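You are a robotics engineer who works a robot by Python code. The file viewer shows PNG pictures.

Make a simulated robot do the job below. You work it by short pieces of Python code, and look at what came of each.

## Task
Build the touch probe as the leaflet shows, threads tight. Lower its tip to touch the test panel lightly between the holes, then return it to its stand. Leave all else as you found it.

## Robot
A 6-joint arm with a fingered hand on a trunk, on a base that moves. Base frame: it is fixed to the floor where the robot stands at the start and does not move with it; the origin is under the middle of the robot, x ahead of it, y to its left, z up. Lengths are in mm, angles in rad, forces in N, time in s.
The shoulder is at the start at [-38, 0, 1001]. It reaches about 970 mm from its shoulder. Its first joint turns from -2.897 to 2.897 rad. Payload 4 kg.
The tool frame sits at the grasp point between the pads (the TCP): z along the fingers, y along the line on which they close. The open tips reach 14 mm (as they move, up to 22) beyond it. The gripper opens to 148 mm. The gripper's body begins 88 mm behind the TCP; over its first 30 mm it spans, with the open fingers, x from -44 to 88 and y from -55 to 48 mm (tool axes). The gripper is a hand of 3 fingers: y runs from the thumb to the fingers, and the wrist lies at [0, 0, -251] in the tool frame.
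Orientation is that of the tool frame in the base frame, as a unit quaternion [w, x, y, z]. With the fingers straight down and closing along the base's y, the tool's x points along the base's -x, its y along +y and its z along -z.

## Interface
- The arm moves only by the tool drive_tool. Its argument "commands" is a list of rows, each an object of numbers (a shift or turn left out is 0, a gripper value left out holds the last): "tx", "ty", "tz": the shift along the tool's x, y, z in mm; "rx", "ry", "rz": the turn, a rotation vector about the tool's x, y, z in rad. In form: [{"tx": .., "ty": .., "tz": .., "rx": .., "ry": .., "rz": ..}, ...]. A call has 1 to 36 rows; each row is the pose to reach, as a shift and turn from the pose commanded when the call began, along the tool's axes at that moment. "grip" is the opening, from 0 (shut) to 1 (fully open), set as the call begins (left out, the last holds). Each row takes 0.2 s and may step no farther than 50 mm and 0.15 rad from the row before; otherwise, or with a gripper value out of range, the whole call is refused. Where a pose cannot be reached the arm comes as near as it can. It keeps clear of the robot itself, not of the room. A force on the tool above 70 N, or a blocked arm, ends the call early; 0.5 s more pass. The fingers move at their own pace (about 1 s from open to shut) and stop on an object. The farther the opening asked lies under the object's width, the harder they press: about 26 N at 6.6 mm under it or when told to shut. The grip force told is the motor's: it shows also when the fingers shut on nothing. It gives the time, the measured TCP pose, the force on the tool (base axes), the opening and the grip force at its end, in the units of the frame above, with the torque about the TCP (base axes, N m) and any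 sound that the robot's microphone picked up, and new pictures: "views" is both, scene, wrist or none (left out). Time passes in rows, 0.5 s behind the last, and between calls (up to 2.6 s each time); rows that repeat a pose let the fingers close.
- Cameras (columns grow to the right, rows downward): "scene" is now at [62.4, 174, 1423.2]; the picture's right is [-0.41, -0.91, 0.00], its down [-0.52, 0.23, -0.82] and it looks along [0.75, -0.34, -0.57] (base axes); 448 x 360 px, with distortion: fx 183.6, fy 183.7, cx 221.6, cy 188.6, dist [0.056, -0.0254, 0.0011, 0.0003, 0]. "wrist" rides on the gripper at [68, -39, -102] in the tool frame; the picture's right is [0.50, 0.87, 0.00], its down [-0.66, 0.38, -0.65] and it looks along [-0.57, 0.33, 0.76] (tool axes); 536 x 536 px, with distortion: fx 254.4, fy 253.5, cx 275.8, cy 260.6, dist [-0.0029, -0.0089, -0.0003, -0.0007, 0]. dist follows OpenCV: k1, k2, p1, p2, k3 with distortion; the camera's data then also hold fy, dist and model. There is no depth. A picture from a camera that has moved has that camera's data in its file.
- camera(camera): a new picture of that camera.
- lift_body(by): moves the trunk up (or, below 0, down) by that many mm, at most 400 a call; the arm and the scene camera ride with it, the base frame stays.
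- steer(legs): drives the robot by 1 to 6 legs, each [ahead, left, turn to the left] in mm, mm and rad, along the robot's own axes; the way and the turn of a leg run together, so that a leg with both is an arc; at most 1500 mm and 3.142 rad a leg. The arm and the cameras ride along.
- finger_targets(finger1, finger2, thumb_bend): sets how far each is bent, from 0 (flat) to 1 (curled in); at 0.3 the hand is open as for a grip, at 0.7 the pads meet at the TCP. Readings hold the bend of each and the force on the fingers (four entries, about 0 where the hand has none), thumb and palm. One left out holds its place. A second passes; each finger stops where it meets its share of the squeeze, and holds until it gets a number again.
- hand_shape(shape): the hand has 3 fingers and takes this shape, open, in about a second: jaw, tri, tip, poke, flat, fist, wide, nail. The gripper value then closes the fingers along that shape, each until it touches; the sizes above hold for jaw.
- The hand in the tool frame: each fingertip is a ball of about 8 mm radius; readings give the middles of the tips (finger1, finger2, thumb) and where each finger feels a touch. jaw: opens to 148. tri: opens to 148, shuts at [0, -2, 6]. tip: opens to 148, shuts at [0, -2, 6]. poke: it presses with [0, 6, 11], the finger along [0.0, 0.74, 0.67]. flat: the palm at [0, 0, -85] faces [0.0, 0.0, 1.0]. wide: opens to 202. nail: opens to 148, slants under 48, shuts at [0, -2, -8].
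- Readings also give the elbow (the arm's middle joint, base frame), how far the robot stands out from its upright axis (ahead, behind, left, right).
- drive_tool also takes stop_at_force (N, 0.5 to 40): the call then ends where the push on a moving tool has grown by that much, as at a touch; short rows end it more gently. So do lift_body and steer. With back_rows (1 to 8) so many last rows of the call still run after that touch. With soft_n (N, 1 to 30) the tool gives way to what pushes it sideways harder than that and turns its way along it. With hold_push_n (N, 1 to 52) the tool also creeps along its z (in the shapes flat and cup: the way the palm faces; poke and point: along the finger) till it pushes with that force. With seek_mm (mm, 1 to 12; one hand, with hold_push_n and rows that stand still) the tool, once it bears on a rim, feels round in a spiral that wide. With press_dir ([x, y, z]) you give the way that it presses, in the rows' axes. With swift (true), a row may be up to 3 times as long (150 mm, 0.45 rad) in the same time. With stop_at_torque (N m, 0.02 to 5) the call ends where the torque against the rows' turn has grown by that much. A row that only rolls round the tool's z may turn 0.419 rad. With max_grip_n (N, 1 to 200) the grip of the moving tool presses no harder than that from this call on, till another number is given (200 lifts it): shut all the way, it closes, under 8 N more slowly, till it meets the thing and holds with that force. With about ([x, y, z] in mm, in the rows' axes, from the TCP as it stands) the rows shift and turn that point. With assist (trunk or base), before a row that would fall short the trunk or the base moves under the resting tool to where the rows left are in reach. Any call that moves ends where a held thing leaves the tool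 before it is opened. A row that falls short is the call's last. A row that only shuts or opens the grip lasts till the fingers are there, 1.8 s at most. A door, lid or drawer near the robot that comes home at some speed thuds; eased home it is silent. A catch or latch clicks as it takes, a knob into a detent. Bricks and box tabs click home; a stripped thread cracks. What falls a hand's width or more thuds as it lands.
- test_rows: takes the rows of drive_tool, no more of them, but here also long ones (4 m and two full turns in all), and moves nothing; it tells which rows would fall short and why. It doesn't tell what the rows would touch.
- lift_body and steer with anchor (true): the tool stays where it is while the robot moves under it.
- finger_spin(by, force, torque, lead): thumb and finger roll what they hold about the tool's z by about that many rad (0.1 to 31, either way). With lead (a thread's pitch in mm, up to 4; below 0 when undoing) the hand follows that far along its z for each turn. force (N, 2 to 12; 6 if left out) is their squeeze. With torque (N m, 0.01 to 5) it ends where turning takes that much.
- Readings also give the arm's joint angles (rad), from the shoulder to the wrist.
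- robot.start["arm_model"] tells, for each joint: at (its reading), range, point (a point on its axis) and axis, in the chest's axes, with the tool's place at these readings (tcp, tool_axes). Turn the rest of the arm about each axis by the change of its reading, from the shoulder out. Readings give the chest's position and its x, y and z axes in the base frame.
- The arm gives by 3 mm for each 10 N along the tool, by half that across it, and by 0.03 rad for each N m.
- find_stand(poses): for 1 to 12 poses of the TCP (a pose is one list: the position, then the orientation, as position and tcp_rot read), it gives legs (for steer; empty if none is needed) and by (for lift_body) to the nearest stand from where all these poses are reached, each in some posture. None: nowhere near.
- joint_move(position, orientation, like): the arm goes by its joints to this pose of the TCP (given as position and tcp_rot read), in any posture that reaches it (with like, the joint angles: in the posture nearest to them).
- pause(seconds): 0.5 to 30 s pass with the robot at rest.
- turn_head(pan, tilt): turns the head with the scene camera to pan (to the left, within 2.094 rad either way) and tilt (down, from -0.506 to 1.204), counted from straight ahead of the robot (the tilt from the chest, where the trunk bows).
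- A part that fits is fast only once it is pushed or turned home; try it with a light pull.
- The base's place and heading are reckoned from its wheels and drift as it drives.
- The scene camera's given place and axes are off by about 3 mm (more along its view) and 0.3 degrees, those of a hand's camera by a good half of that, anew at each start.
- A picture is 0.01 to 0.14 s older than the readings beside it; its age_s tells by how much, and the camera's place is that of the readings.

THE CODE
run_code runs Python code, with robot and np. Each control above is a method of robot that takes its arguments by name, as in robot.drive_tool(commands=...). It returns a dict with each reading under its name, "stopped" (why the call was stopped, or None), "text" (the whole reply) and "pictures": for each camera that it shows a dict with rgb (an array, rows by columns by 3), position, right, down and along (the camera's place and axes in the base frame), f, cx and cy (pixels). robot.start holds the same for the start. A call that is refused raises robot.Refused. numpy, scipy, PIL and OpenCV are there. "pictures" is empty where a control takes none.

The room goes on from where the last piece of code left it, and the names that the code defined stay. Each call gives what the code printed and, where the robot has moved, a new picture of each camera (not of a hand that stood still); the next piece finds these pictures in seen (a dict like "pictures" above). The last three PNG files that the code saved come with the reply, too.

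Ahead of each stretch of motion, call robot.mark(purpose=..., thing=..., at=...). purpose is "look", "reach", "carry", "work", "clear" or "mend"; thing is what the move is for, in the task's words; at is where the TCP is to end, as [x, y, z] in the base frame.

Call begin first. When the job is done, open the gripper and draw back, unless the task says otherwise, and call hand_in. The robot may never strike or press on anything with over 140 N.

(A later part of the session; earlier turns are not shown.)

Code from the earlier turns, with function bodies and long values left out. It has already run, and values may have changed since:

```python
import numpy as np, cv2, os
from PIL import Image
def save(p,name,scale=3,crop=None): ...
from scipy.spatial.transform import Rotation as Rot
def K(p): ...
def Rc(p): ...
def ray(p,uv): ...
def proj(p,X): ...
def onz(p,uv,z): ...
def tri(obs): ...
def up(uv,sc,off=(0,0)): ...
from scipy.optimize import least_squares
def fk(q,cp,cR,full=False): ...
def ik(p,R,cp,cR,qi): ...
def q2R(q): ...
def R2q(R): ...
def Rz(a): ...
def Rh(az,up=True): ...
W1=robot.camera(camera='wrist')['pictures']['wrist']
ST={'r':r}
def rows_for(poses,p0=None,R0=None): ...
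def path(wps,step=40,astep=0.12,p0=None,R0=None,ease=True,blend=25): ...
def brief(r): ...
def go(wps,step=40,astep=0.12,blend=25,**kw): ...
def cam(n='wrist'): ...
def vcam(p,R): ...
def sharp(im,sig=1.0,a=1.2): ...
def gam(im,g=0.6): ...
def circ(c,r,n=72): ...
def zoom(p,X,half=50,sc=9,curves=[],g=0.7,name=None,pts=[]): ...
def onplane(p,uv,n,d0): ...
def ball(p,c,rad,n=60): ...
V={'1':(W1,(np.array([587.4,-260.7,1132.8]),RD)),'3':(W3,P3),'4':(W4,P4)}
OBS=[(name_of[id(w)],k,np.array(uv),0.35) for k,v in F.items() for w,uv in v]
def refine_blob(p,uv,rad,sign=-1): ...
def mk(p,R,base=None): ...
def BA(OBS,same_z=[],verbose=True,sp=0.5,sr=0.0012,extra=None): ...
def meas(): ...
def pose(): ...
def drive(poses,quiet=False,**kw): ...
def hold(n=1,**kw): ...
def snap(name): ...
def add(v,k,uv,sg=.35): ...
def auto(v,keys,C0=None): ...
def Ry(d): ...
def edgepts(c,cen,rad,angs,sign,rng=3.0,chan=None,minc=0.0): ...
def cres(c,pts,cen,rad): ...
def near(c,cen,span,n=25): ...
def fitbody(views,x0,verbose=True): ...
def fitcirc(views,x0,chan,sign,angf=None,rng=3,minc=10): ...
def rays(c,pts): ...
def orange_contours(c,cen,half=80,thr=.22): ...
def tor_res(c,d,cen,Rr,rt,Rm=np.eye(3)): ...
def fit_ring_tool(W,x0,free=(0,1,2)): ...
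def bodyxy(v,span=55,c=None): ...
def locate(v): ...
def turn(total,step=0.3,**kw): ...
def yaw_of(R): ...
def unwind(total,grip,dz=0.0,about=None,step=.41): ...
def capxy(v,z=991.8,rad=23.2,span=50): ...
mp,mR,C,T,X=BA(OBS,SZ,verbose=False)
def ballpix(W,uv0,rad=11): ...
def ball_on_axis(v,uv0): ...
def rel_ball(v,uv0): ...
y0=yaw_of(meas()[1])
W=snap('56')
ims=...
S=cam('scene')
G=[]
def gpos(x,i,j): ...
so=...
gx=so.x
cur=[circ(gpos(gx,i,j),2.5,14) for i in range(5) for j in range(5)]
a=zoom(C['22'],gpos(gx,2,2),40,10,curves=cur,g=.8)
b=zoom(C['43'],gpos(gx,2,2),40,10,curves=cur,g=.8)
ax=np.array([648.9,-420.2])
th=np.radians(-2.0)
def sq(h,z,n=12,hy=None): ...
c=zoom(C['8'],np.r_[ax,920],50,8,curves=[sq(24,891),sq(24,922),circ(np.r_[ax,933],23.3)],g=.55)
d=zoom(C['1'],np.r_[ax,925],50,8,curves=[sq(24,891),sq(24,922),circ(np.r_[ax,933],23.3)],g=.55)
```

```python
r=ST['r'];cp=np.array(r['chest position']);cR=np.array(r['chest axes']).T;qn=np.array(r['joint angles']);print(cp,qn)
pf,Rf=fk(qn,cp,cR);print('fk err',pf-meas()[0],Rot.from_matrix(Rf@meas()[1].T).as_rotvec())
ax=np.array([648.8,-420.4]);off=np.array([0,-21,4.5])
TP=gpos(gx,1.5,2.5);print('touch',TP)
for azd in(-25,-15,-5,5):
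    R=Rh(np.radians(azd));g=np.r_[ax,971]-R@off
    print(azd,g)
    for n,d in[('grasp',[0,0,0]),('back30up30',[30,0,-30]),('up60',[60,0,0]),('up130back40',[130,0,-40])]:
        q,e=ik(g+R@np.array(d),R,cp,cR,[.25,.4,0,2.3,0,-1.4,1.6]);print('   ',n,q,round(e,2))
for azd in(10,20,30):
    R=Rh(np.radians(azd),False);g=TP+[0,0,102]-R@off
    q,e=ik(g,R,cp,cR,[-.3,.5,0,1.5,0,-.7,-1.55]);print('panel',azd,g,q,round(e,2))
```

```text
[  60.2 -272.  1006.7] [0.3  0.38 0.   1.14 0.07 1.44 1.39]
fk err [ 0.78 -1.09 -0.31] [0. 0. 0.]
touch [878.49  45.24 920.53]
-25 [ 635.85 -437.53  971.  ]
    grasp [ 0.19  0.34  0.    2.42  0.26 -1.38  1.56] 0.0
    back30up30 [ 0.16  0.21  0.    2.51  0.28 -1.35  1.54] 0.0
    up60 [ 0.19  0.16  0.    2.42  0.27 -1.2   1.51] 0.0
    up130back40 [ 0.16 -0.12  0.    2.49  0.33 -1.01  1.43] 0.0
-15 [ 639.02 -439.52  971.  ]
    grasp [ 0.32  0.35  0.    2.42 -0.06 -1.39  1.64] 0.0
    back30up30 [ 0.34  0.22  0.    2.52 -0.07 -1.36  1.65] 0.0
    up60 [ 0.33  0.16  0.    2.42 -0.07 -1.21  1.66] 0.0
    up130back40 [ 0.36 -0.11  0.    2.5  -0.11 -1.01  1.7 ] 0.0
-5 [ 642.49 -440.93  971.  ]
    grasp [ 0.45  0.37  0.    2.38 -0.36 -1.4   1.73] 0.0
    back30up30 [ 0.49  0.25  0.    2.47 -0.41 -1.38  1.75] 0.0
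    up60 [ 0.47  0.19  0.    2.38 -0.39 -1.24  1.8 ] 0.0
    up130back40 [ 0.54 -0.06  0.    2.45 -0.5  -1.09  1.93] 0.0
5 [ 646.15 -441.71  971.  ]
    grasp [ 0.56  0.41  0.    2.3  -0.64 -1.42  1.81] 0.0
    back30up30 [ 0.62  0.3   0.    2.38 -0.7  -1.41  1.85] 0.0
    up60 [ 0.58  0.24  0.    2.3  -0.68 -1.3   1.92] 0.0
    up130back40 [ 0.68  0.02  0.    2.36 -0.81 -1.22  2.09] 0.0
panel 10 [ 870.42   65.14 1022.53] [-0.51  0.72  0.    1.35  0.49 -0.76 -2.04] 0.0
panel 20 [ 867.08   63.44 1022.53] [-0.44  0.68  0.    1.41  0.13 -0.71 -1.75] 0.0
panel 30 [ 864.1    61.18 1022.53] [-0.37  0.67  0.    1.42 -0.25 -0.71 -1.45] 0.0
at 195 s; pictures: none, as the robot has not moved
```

```python
AZ=np.radians(-16);RG=Rh(AZ);GP=np.r_[ax,971]-RG@off
p0,R0=meas();pa=p0+[0,0,45]
qa,_=ik(pa,R0,cp,cR,qn);pb=GP+RG@np.array([95,0,-35]);qb,e=ik(pb,RG,cp,cR,[.3,0,0,2.4,0,-1.1,1.6]);print(qa,qb,e)
mids=[]
for t in np.linspace(0,1,9)[1:-1]:
    p,R=fk(qa+(qb-qa)*t,cp,cR);mids.append((p,R));print(round(t,2),p,R[:,2])
def hand_pts(r_):
    P=[]
    for a in np.radians([30,150,270]):
        u=np.array([np.cos(a),np.sin(a),0]);kn=min(68,47+r_*.4)
        for t in np.linspace(0,1,6): P.append((u*(r_+(kn-r_)*t)+[0,0,6-53*t],11));P.append((u*(kn+(45-kn)*t)+[0,0,-47-45*t],13))
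    P+=[(np.array([0,0,-130.]),50),(np.array([70,-40,-108.]),25)]
    return P
def clear(ps,r_):
    axs=[(np.r_[ax,z],23.5 if z<1002 else 12.5 if z<1020 else 6) for z in np.arange(935,1074,4.)]
    return [round(min(np.linalg.norm(p+R@h-a)-rr-ra for h,rr in hand_pts(r_) for a,ra in axs)) for p,R in ps]
```

```text
[0.3  0.38 0.   1.   0.07 1.57 1.4 ] [ 0.33 -0.    0.    2.51 -0.05 -1.13  1.66] 2.5869903437710283e-13
0.12 [ 681.43 -439.88 1046.53] [ 0.18 -0.06 -0.98]
0.25 [ 704.79 -456.39 1022.68] [ 0.35 -0.14 -0.93]
0.38 [ 718.03 -468.55 1008.38] [ 0.51 -0.2  -0.83]
0.5 [ 720.18 -474.81 1003.54] [ 0.66 -0.26 -0.71]
0.62 [ 710.46 -474.12 1007.73] [ 0.78 -0.29 -0.56]
0.75 [ 688.24 -466.09 1020.2 ] [ 0.87 -0.3  -0.38]
0.88 [ 653.14 -450.99 1040.  ] [ 0.93 -0.3  -0.19]
at 195 s; pictures: none, as the robot has not moved
```

```python
def ik3(p,w,qi):
    q=np.array(qi,float);q[4:]=w
    def f(x):
        qq=q.copy();qq[[0,1,3]]=x;return fk(qq,cp,cR)[0]-p
    x=least_squares(f,q[[0,1,3]]).x;q[[0,1,3]]=x;return q
def sm(t): return t*t*(3-2*t)
pb=GP+RG@np.array([45,0,-30]);qb,e=ik(pb,RG,cp,cR,[.3,.2,0,2.4,0,-1.3,1.6]);qs,_=ik(p0,R0,cp,cR,qn)
ctrl=np.array([p0,p0+[0,0,45],[615,-432,1075],pb])
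bez=lambda t:(1-t)**3*ctrl[0]+3*(1-t)**2*t*ctrl[1]+3*(1-t)*t*t*ctrl[2]+t**3*ctrl[3]
N=18;PS=[];q=qs.copy();QS=[]
tt=np.cumsum(np.r_[.5,np.ones(N-3),.7,.35]);tt/=tt[-1]
for t in tt:
    q=ik3(bez(t),qs[4:]+(qb[4:]-qs[4:])*t,q);QS.append(q);PS.append(fk(q,cp,cR))
PS[-1]=(pb,RG)
prev=(p0,R0)
for (p,R),q in zip(PS,QS):
    print(p,R[:,2],q,round(np.linalg.norm(p-prev[0])),round(np.linalg.norm(Rot.from_matrix(prev[1].T@R).as_rotvec()),3));prev=(p,R)
print(clear(PS,62),clear([(GP,RG)],62))
ST['cmd']=(p0,R0)
print(robot.test_rows(commands=rows_for(PS+[(GP,RG)]))['text'])
```

```text
[ 649.01 -420.93 1038.54] [ 0.05 -0.01 -1.  ] [0.3  0.33 0.   1.22 0.06 1.36 1.4 ] 4 0.061
[ 648.31 -421.16 1045.61] [ 0.17 -0.05 -0.98] [0.29 0.23 0.   1.35 0.06 1.19 1.42] 7 0.122
[ 646.98 -421.58 1051.58] [ 0.27 -0.09 -0.96] [0.29 0.15 0.   1.48 0.05 1.02 1.43] 6 0.121
[ 645.12 -422.17 1056.45] [ 0.38 -0.13 -0.92] [0.29 0.07 0.   1.61 0.04 0.86 1.45] 5 0.118
[ 642.8  -422.9  1060.21] [ 0.48 -0.16 -0.86] [0.29 0.01 0.   1.73 0.04 0.69 1.46] 4 0.115
[ 640.12 -423.73 1062.85] [ 0.56 -0.19 -0.8 ] [ 0.29 -0.05  0.    1.84  0.03  0.53  1.48] 4 0.112
[ 637.14 -424.64 1064.38] [ 0.64 -0.22 -0.74] [ 0.29 -0.1   0.    1.94  0.03  0.36  1.49] 3 0.108
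[ 633.96 -425.59 1064.77] [ 0.71 -0.24 -0.66] [ 0.29 -0.13  0.    2.04  0.02  0.2   1.51] 3 0.103
[ 630.66 -426.55 1064.03] [ 0.77 -0.26 -0.59] [ 0.29 -0.15  0.    2.13  0.01  0.03  1.52] 4 0.099
[ 627.32 -427.5  1062.16] [ 0.82 -0.27 -0.51] [ 0.29 -0.16  0.    2.21  0.01 -0.14  1.54] 4 0.094
[ 624.02 -428.4  1059.13] [ 0.86 -0.28 -0.43] [ 0.3  -0.15  0.    2.28  0.   -0.3   1.55] 5 0.089
[ 620.86 -429.22 1054.95] [ 0.89 -0.29 -0.35] [ 0.3  -0.14  0.    2.35 -0.01 -0.47  1.57] 5 0.084
[ 617.91 -429.93 1049.61] [ 0.91 -0.29 -0.28] [ 0.3  -0.1   0.    2.4  -0.01 -0.63  1.58] 6 0.079
[ 615.25 -430.51 1043.11] [ 0.93 -0.29 -0.21] [ 0.31 -0.06  0.    2.45 -0.02 -0.8   1.6 ] 7 0.075
[ 612.98 -430.91 1035.43] [ 0.95 -0.29 -0.14] [ 0.31  0.    0.    2.48 -0.02 -0.96  1.61] 8 0.072
[ 611.16 -431.11 1026.57] [ 0.96 -0.28 -0.07] [ 0.32  0.08  0.    2.51 -0.03 -1.13  1.63] 9 0.07
[ 610.21 -431.12 1019.67] [ 0.96 -0.28 -0.02] [ 0.32  0.13  0.    2.52 -0.03 -1.25  1.64] 7 0.048
[ 609.85 -431.08 1016.  ] [ 0.96 -0.28  0.  ] [ 0.32  0.17  0.    2.52 -0.04 -1.3   1.64] 4 0.024
[34, 35, 35, 35, 35, 34, 33, 32, 31, 30, 30, 29, 29, 28, 25, 21, 19, 18] [7]
every row is in reach
fingertips at the last pose, as now bent (base frame): [[641.0, -446.0, 979.0], [642.0, -446.0, 960.0], [647.0, -431.0, 970.0]]
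at 195 s; pictures: scene, wrist
```

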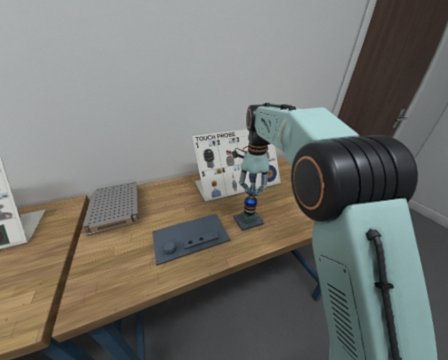

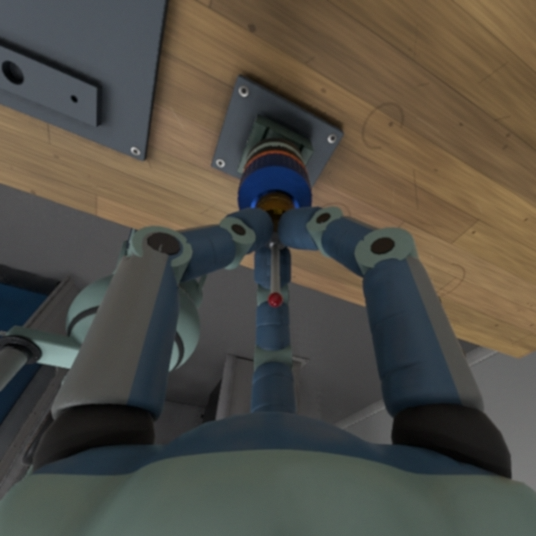

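```python
t0=qs[5]/(qs[5]-qb[5]);tt=np.r_[np.linspace(0,t0-.03,10)[1:],t0+.03+(1-t0-.03)*np.r_[0,np.cumsum([1,1,1,1,1,1,.7,.35])/7.05]]
PS=[];q=qs.copy()
for t in tt:
    q=ik3(bez(t),qs[4:]+(qb[4:]-qs[4:])*t,q);PS.append(fk(q,cp,cR))
PS[-1]=(pb,RG)
robot.mark(purpose='clear',thing='stylus',at=p0.tolist())
r=robot.hand_shape(shape='jaw');ST['r']=r;brief(r)
W=snap('57');save(W,'c.png',2)
ST['cmd']=(np.array([649.0,-420.7,1034.4]),meas()[1])
robot.mark(purpose='reach',thing='touch probe',at=GP.tolist())
r=drive(PS+[PS[-1]],grip=0.76,views='both')
W=snap('58');save(W,'a.png',2);save(r['pictures']['scene'],'b.png',5,(170,130,330,270))
```

```text
t 196.1 pos [649.0, -421.0, 1034.5] rot [-0.004, 0.998, -0.064, -0.003] F [0.9, -0.3, 0.3] M [-0.01, -0.01, 0.01] w 135.1 gf 0.2 stopped None
   ff [0.0, 0.1, 0.0, 0.1, 0.1, 0.1] tips [[67.0, 38.5, 6.9], [-64.8, 37.4, 7.8], [0.1, -76.3, 7.9]] q [0.298, 0.382, 0.0, 1.138, 0.066, 1.442, 1.396]
t 200.8 pos [610.3, -432.0, 1015.5] rot [0.098, 0.702, -0.098, 0.699] F [0.0, -1.0, -0.1] M [-0.01, 0.0, -0.01] w 108.7 gf 0.0 stopped None
   ff [0.1, 0.1, 0.0, 0.0, 0.0, 0.1] tips [[55.9, 31.7, 6.4], [-55.4, 31.7, 5.7], [-0.3, -64.2, 6.3]] q [0.326, 0.162, 0.0, 2.515, -0.045, -1.29, 1.646]
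   > joints allow a turn about the tool's z of: [1.222, -4.538]
   meas-cmd [ 0.45 -0.92 -0.5 ] [0.59 4.2  1.26]
at 201 s; pictures: scene, wrist, c.png, a.png, b.png
```

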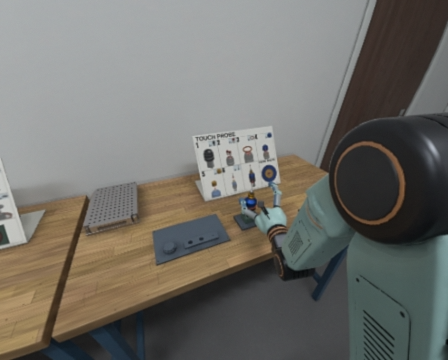

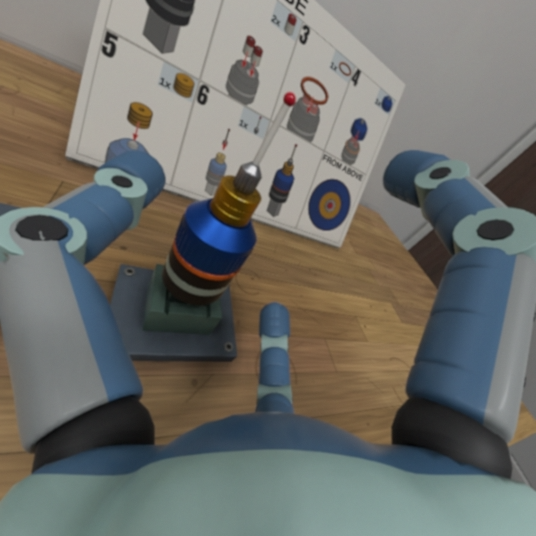

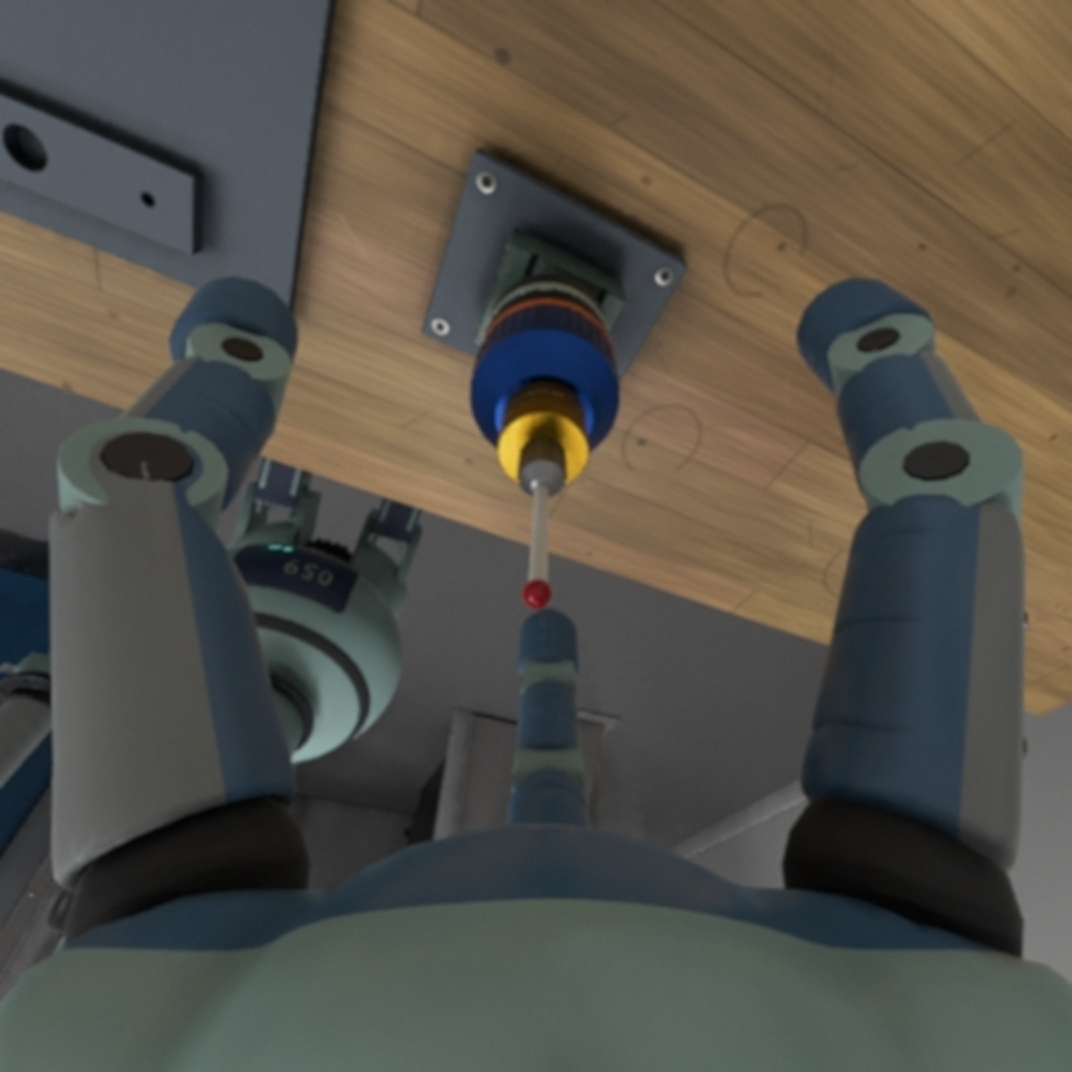

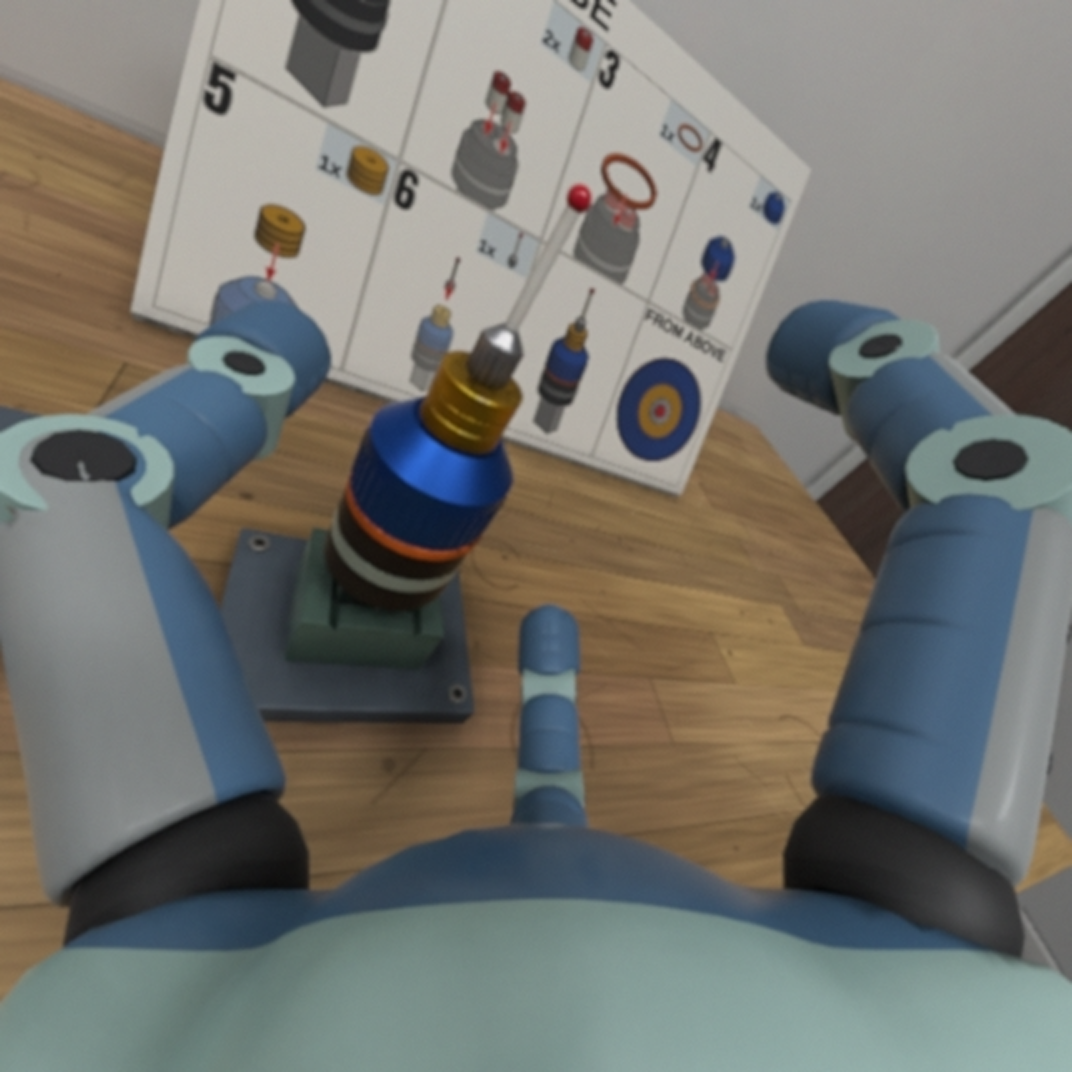

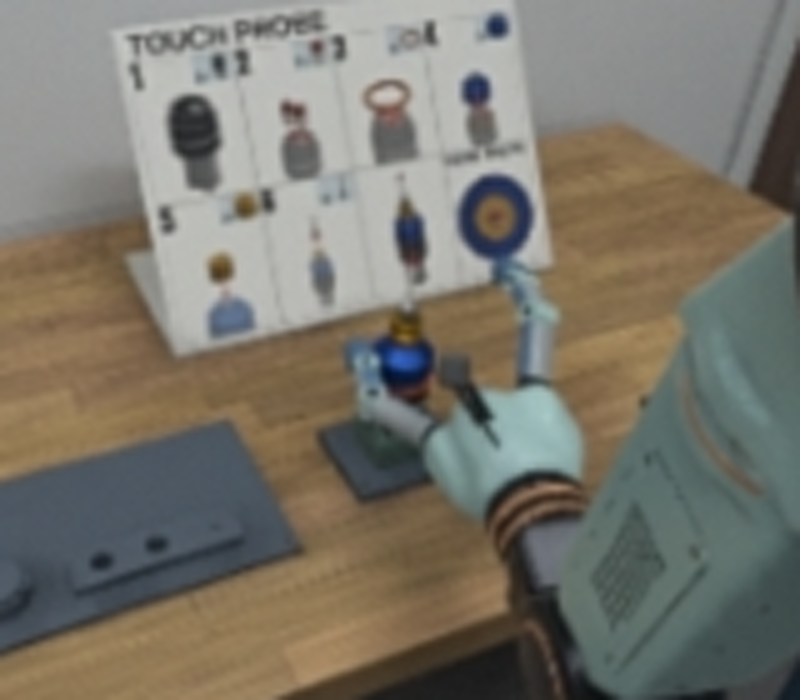

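```python
add('58','sFR',refine_blob(V['58'][0],(228.3,346),4));add('58','sBL',refine_blob(V['58'][0],(129.5,271),4))
p,R=locate('58');print(Rot.from_matrix(R@RG.T).as_rotvec()*1000)
uv=ballpix(V['58'][0],(289.5,98.5),7);print(uv,proj(C['58'],[648.7,-420.3,1070]))
o_,d=ray(C['58'],uv);print([o_+d*(x-o_[0])/d[0] for x in(648,649)])
zoom(C['58'],(225,215),130,5,name='a.png',g=.7,curves=[circ(np.r_[ax,991.8],23.2),circ(np.r_[ax,954.3],23.3),circ(np.r_[ax,938],23.3),circ(np.r_[ax,1019.3],12.5),sq(21,919,hy=26)]);
```

```text
located 58 [ 610.82 -432.49 1016.65] cost 3.720575668461776
[1.98 6.12 1.24]
[289.54  98.37] [[290.66  98.73]]
[array([ 648.  , -419.46, 1069.96]), array([ 649.  , -419.87, 1069.84])]
zoom origin (95, 85) scale 5
at 201 s; pictures: a.png
```

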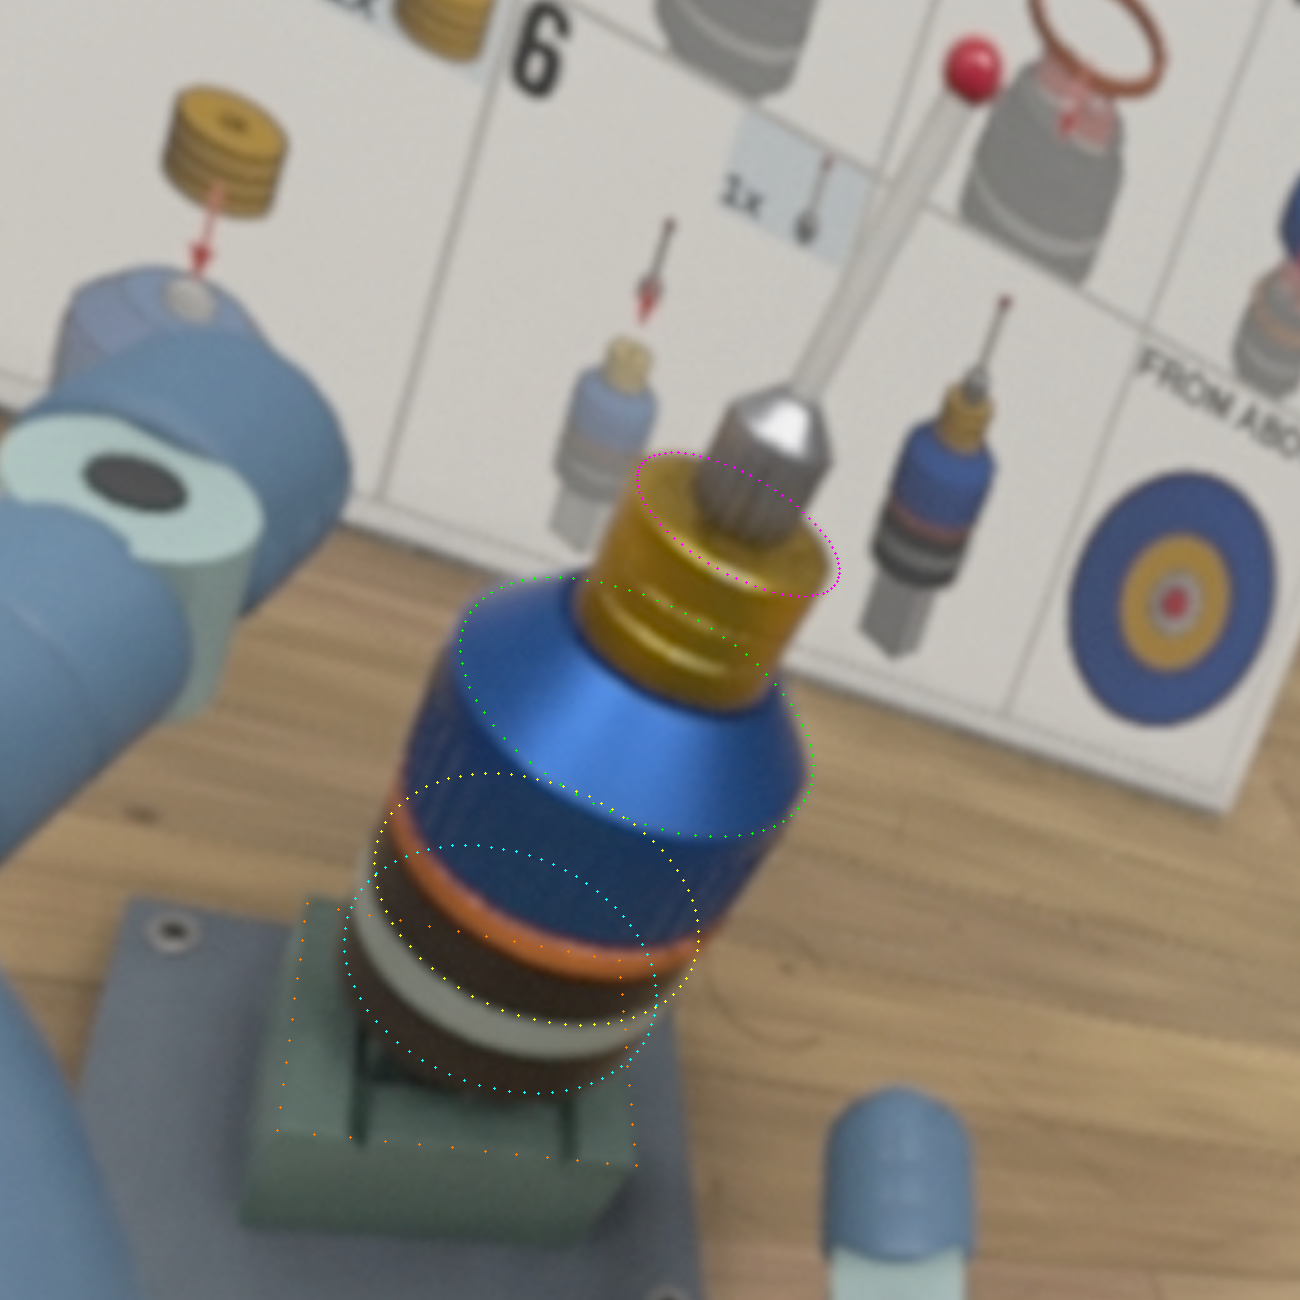

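```python
ST['cmd']=(0.6*p+0.4*pb,Rot.from_rotvec([0,.003,0]).as_matrix()@RG)
GP=np.r_[648.7,-420.0,971]-RG@np.array([0,-21,4.5])
ps=path([(GP+RG@np.array([12,0,-4]),RG),(GP,RG)],step=14,blend=8)
r=drive(ps+[ps[-1]],stop_at_force=6,views='wrist')
W=snap('59');save(W,'b.png',2)
zoom(W,(245,215),130,5,name='a.png',g=.7,curves=[circ(np.r_[ax,991.8],23.2),circ(np.r_[ax,954.3],23.3),circ(np.r_[ax,938],23.3),circ(np.r_[ax,1019.3],12.5),sq(21,919,hy=26)]);
```

```text
t 203.4 pos [639.3, -437.4, 969.1] rot [0.099, 0.699, -0.098, 0.701] F [-0.3, 0.3, -0.1] M [-0.05, 0.0, -0.01] w 108.7 gf 0.2 stopped None
   ff [0.0, 0.1, 0.0, 0.0, 0.0, 0.0] tips [[55.9, 31.7, 6.4], [-55.4, 31.7, 5.7], [-0.3, -64.2, 6.3]] q [0.307, 0.351, 0.0, 2.424, -0.024, -1.396, 1.634]
   > joints allow a turn about the tool's z of: [1.222, -4.538]
   meas-cmd [ 0.71  1.55 -1.9 ] [-1.79 -2.6  -0.34]
zoom origin (115, 85) scale 5
at 203 s; pictures: scene, wrist, b.png, a.png
```

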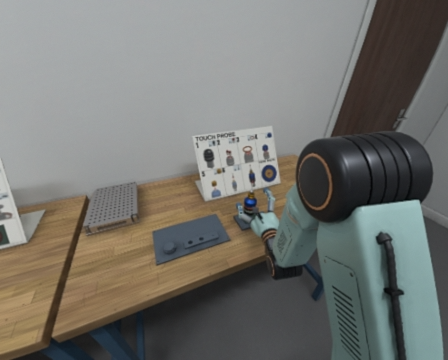

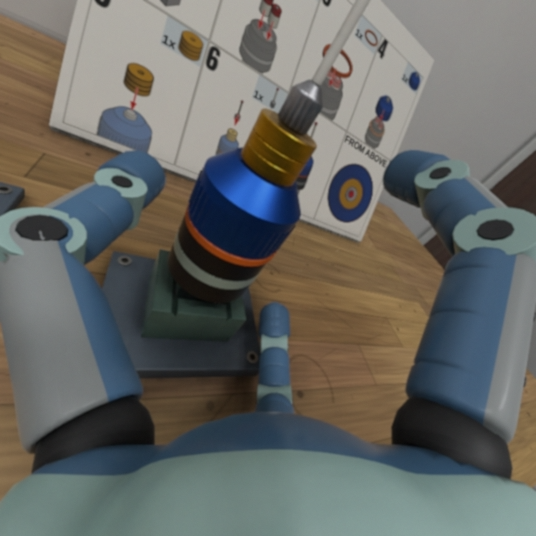

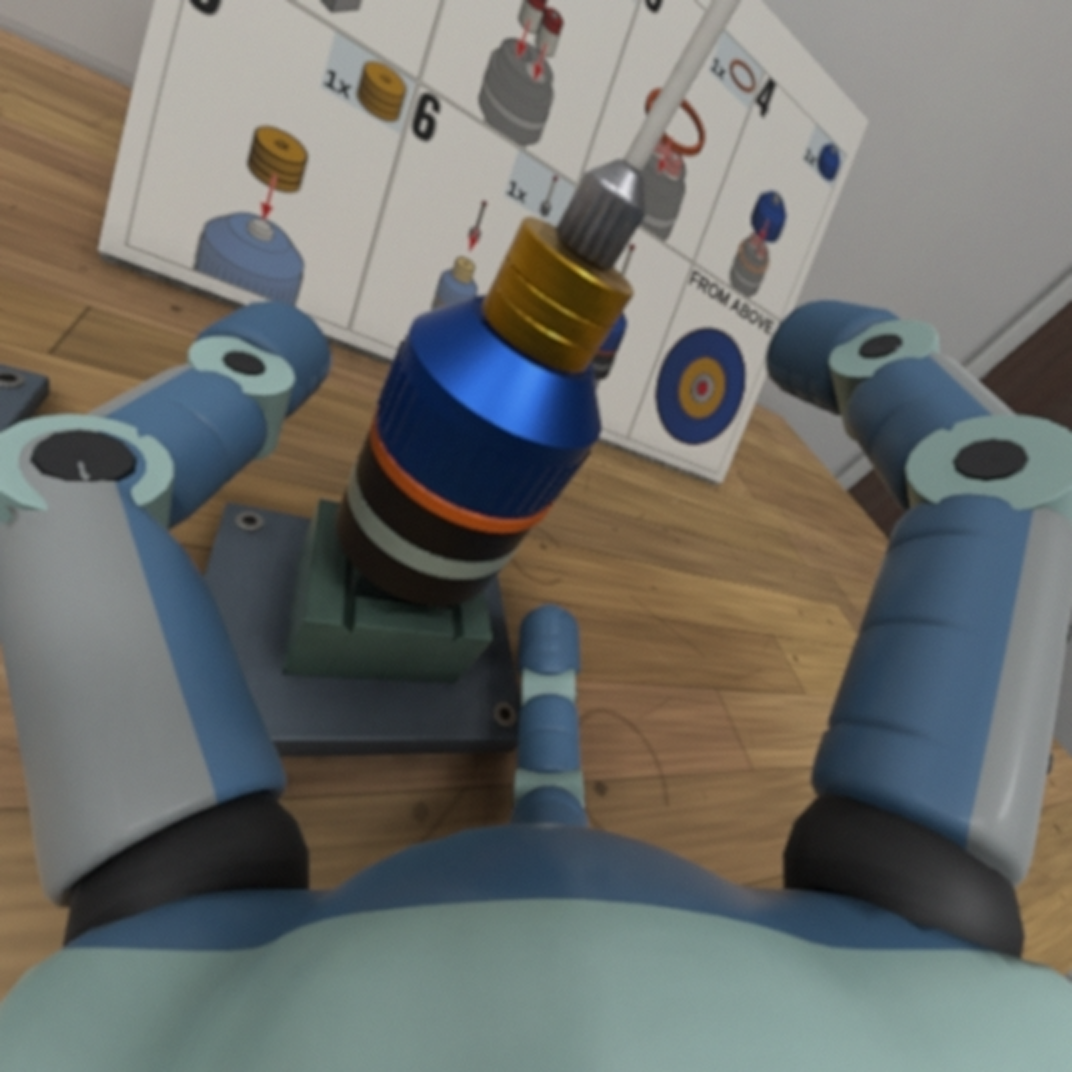

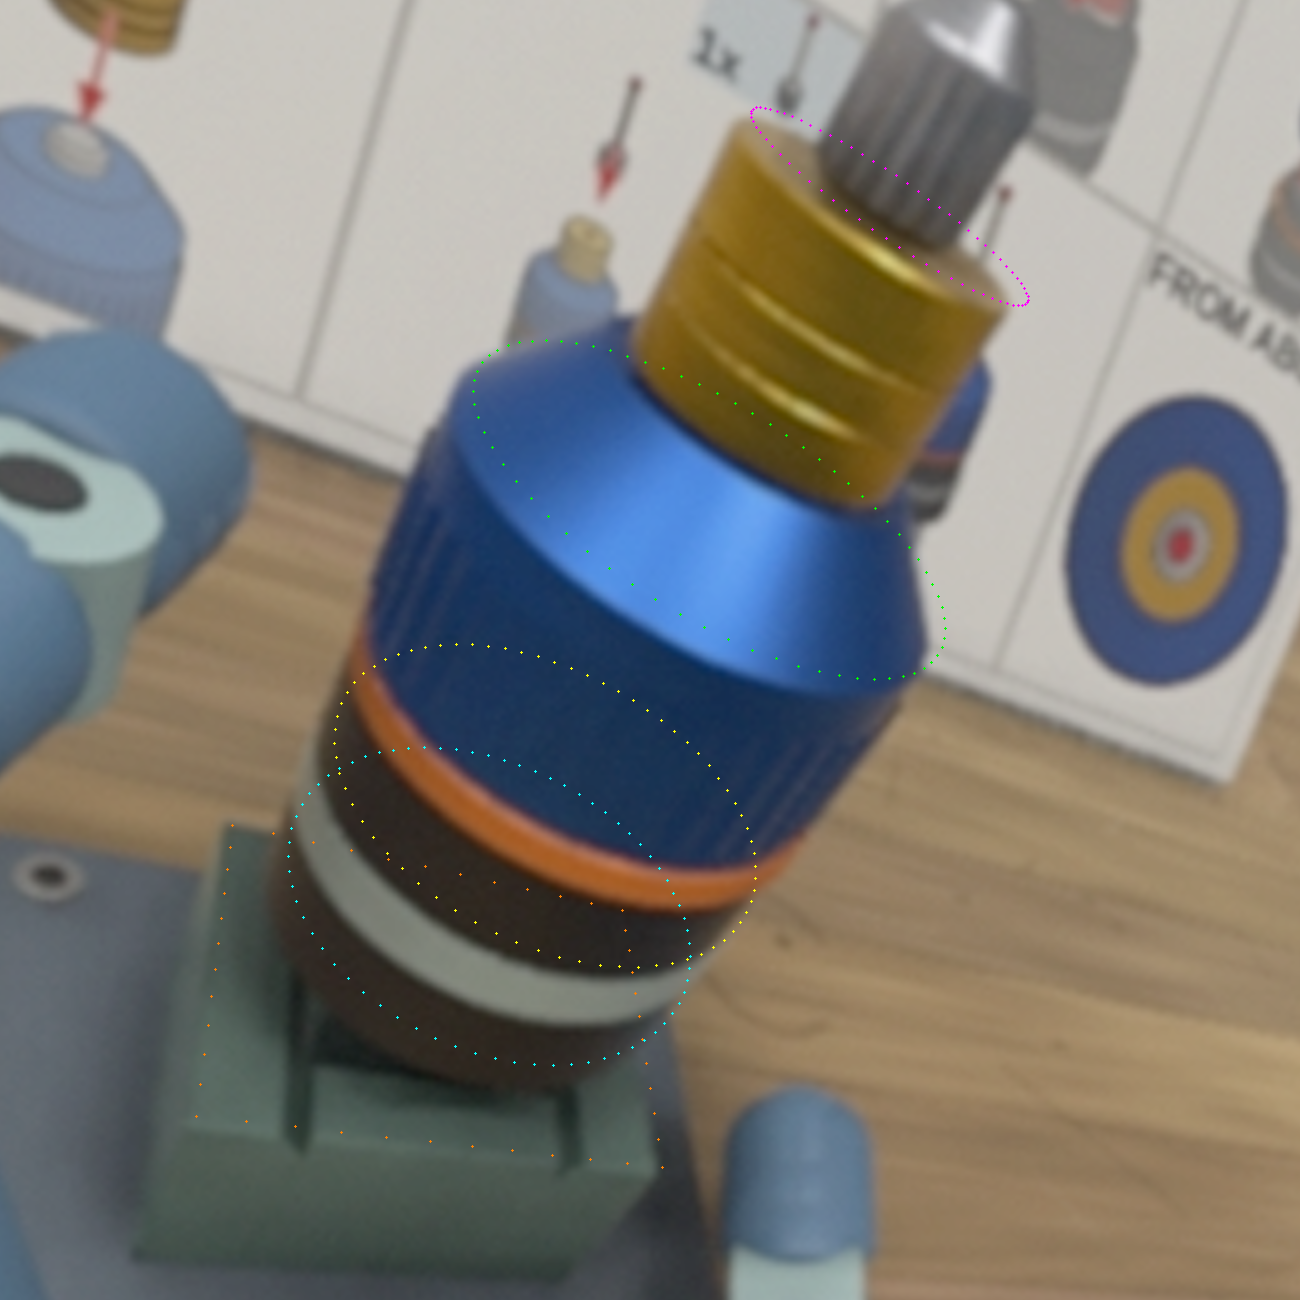

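```python
add('59','sFR',refine_blob(V['59'][0],(252,356.5),4));add('59','sBL',refine_blob(V['59'][0],(124,260),4))
p,R=locate('59');print(Rot.from_matrix(R@RG.T).as_rotvec()*1000)
bx=bodyxy('59',50);cx_=capxy('59')[0];print(bx,cx_)
print('axis in tool',R.T@(np.r_[bx,950]-p),R.T@(np.r_[cx_,992]-p))
```

```text
located 59 [ 639.77 -438.7   970.44] cost 5.145113158654547
[-2.42 -1.73  0.85]
[ 650.02 -420.13] [ 647.63 -418.89]
axis in tool [-20.41 -20.71   4.7 ] [ 21.6  -21.17   2.16]
at 203 s; pictures: none, as the robot has not moved
```

```python
r=robot.finger_targets(finger1=0.645,finger2=0.645,thumb_bend=0.7);ST['r']=r;brief(r);print(r['bend'])
W=snap('60');save(W,'b.png',2)
```

```text
t 204.7 pos [639.0, -433.2, 970.8] rot [0.097, 0.699, -0.095, 0.702] F [2.8, 6.7, 3.7] M [-0.03, -0.07, 0.12] w 45.4 gf 12.5 stopped None
   ff [5.2, 4.1, 0.0, 0.1, 15.4, 0.1] tips [[24.9, 15.7, 8.1], [-23.1, 15.7, 7.9], [0.0, -38.9, 11.7]] q [0.304, 0.349, 0.0, 2.424, -0.028, -1.398, 1.634]
   > mean force: [0.43, 3.22, 0.4]
   > touch: [[21.8, 11.8, 6.3], [-22.3, 10.1, 7.1], [-0.2, -33.8, 12.4]]
[0.58, 0.59, 0.61]
at 205 s; pictures: scene, wrist, b.png
```

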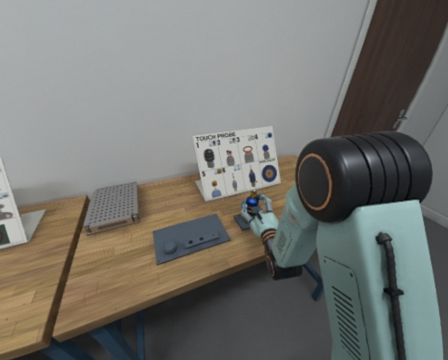

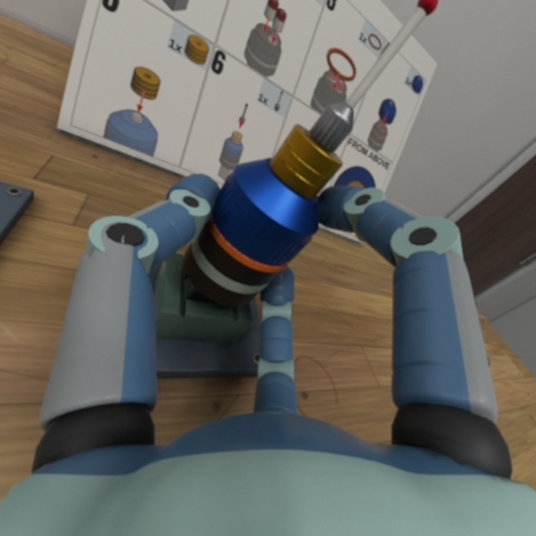

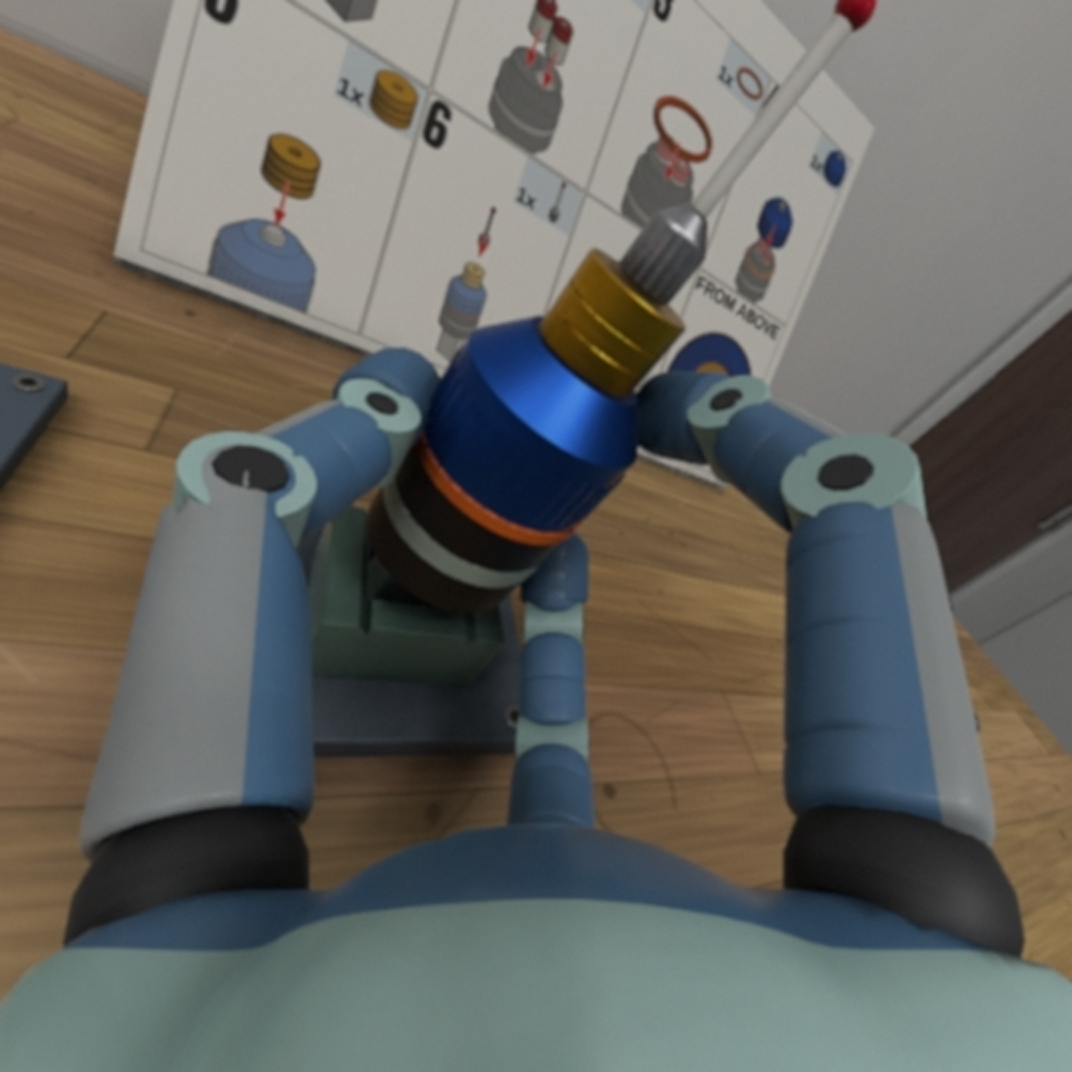

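```python
robot.mark(purpose='mend',thing='touch probe (grip anew)',at=(GP-[0,0,3]).tolist())
r=robot.finger_targets(thumb_bend=0.42);ST['r']=r;brief(r);print(r['bend'])
W=snap('61');save(W,'b.png',2)
```

```text
t 205.8 pos [637.9, -438.5, 969.7] rot [0.098, 0.699, -0.097, 0.701] F [-0.2, -0.4, -0.5] M [0.0, 0.0, -0.03] w 62.9 gf 0.9 stopped None
   ff [0.0, 1.2, 0.1, 0.0, 0.0, 0.1] tips [[12.8, 6.7, 5.4], [-13.0, 7.5, 3.8], [0.1, -69.2, 5.5]] q [0.307, 0.351, 0.0, 2.424, -0.024, -1.396, 1.634]
   > mean force: [0.01, 0.82, 0.47]
   > touch: [-, [-13.3, 0.2, 3.7], -]
[0.66, 0.67, 0.41]
at 206 s; pictures: scene, wrist, b.png
```

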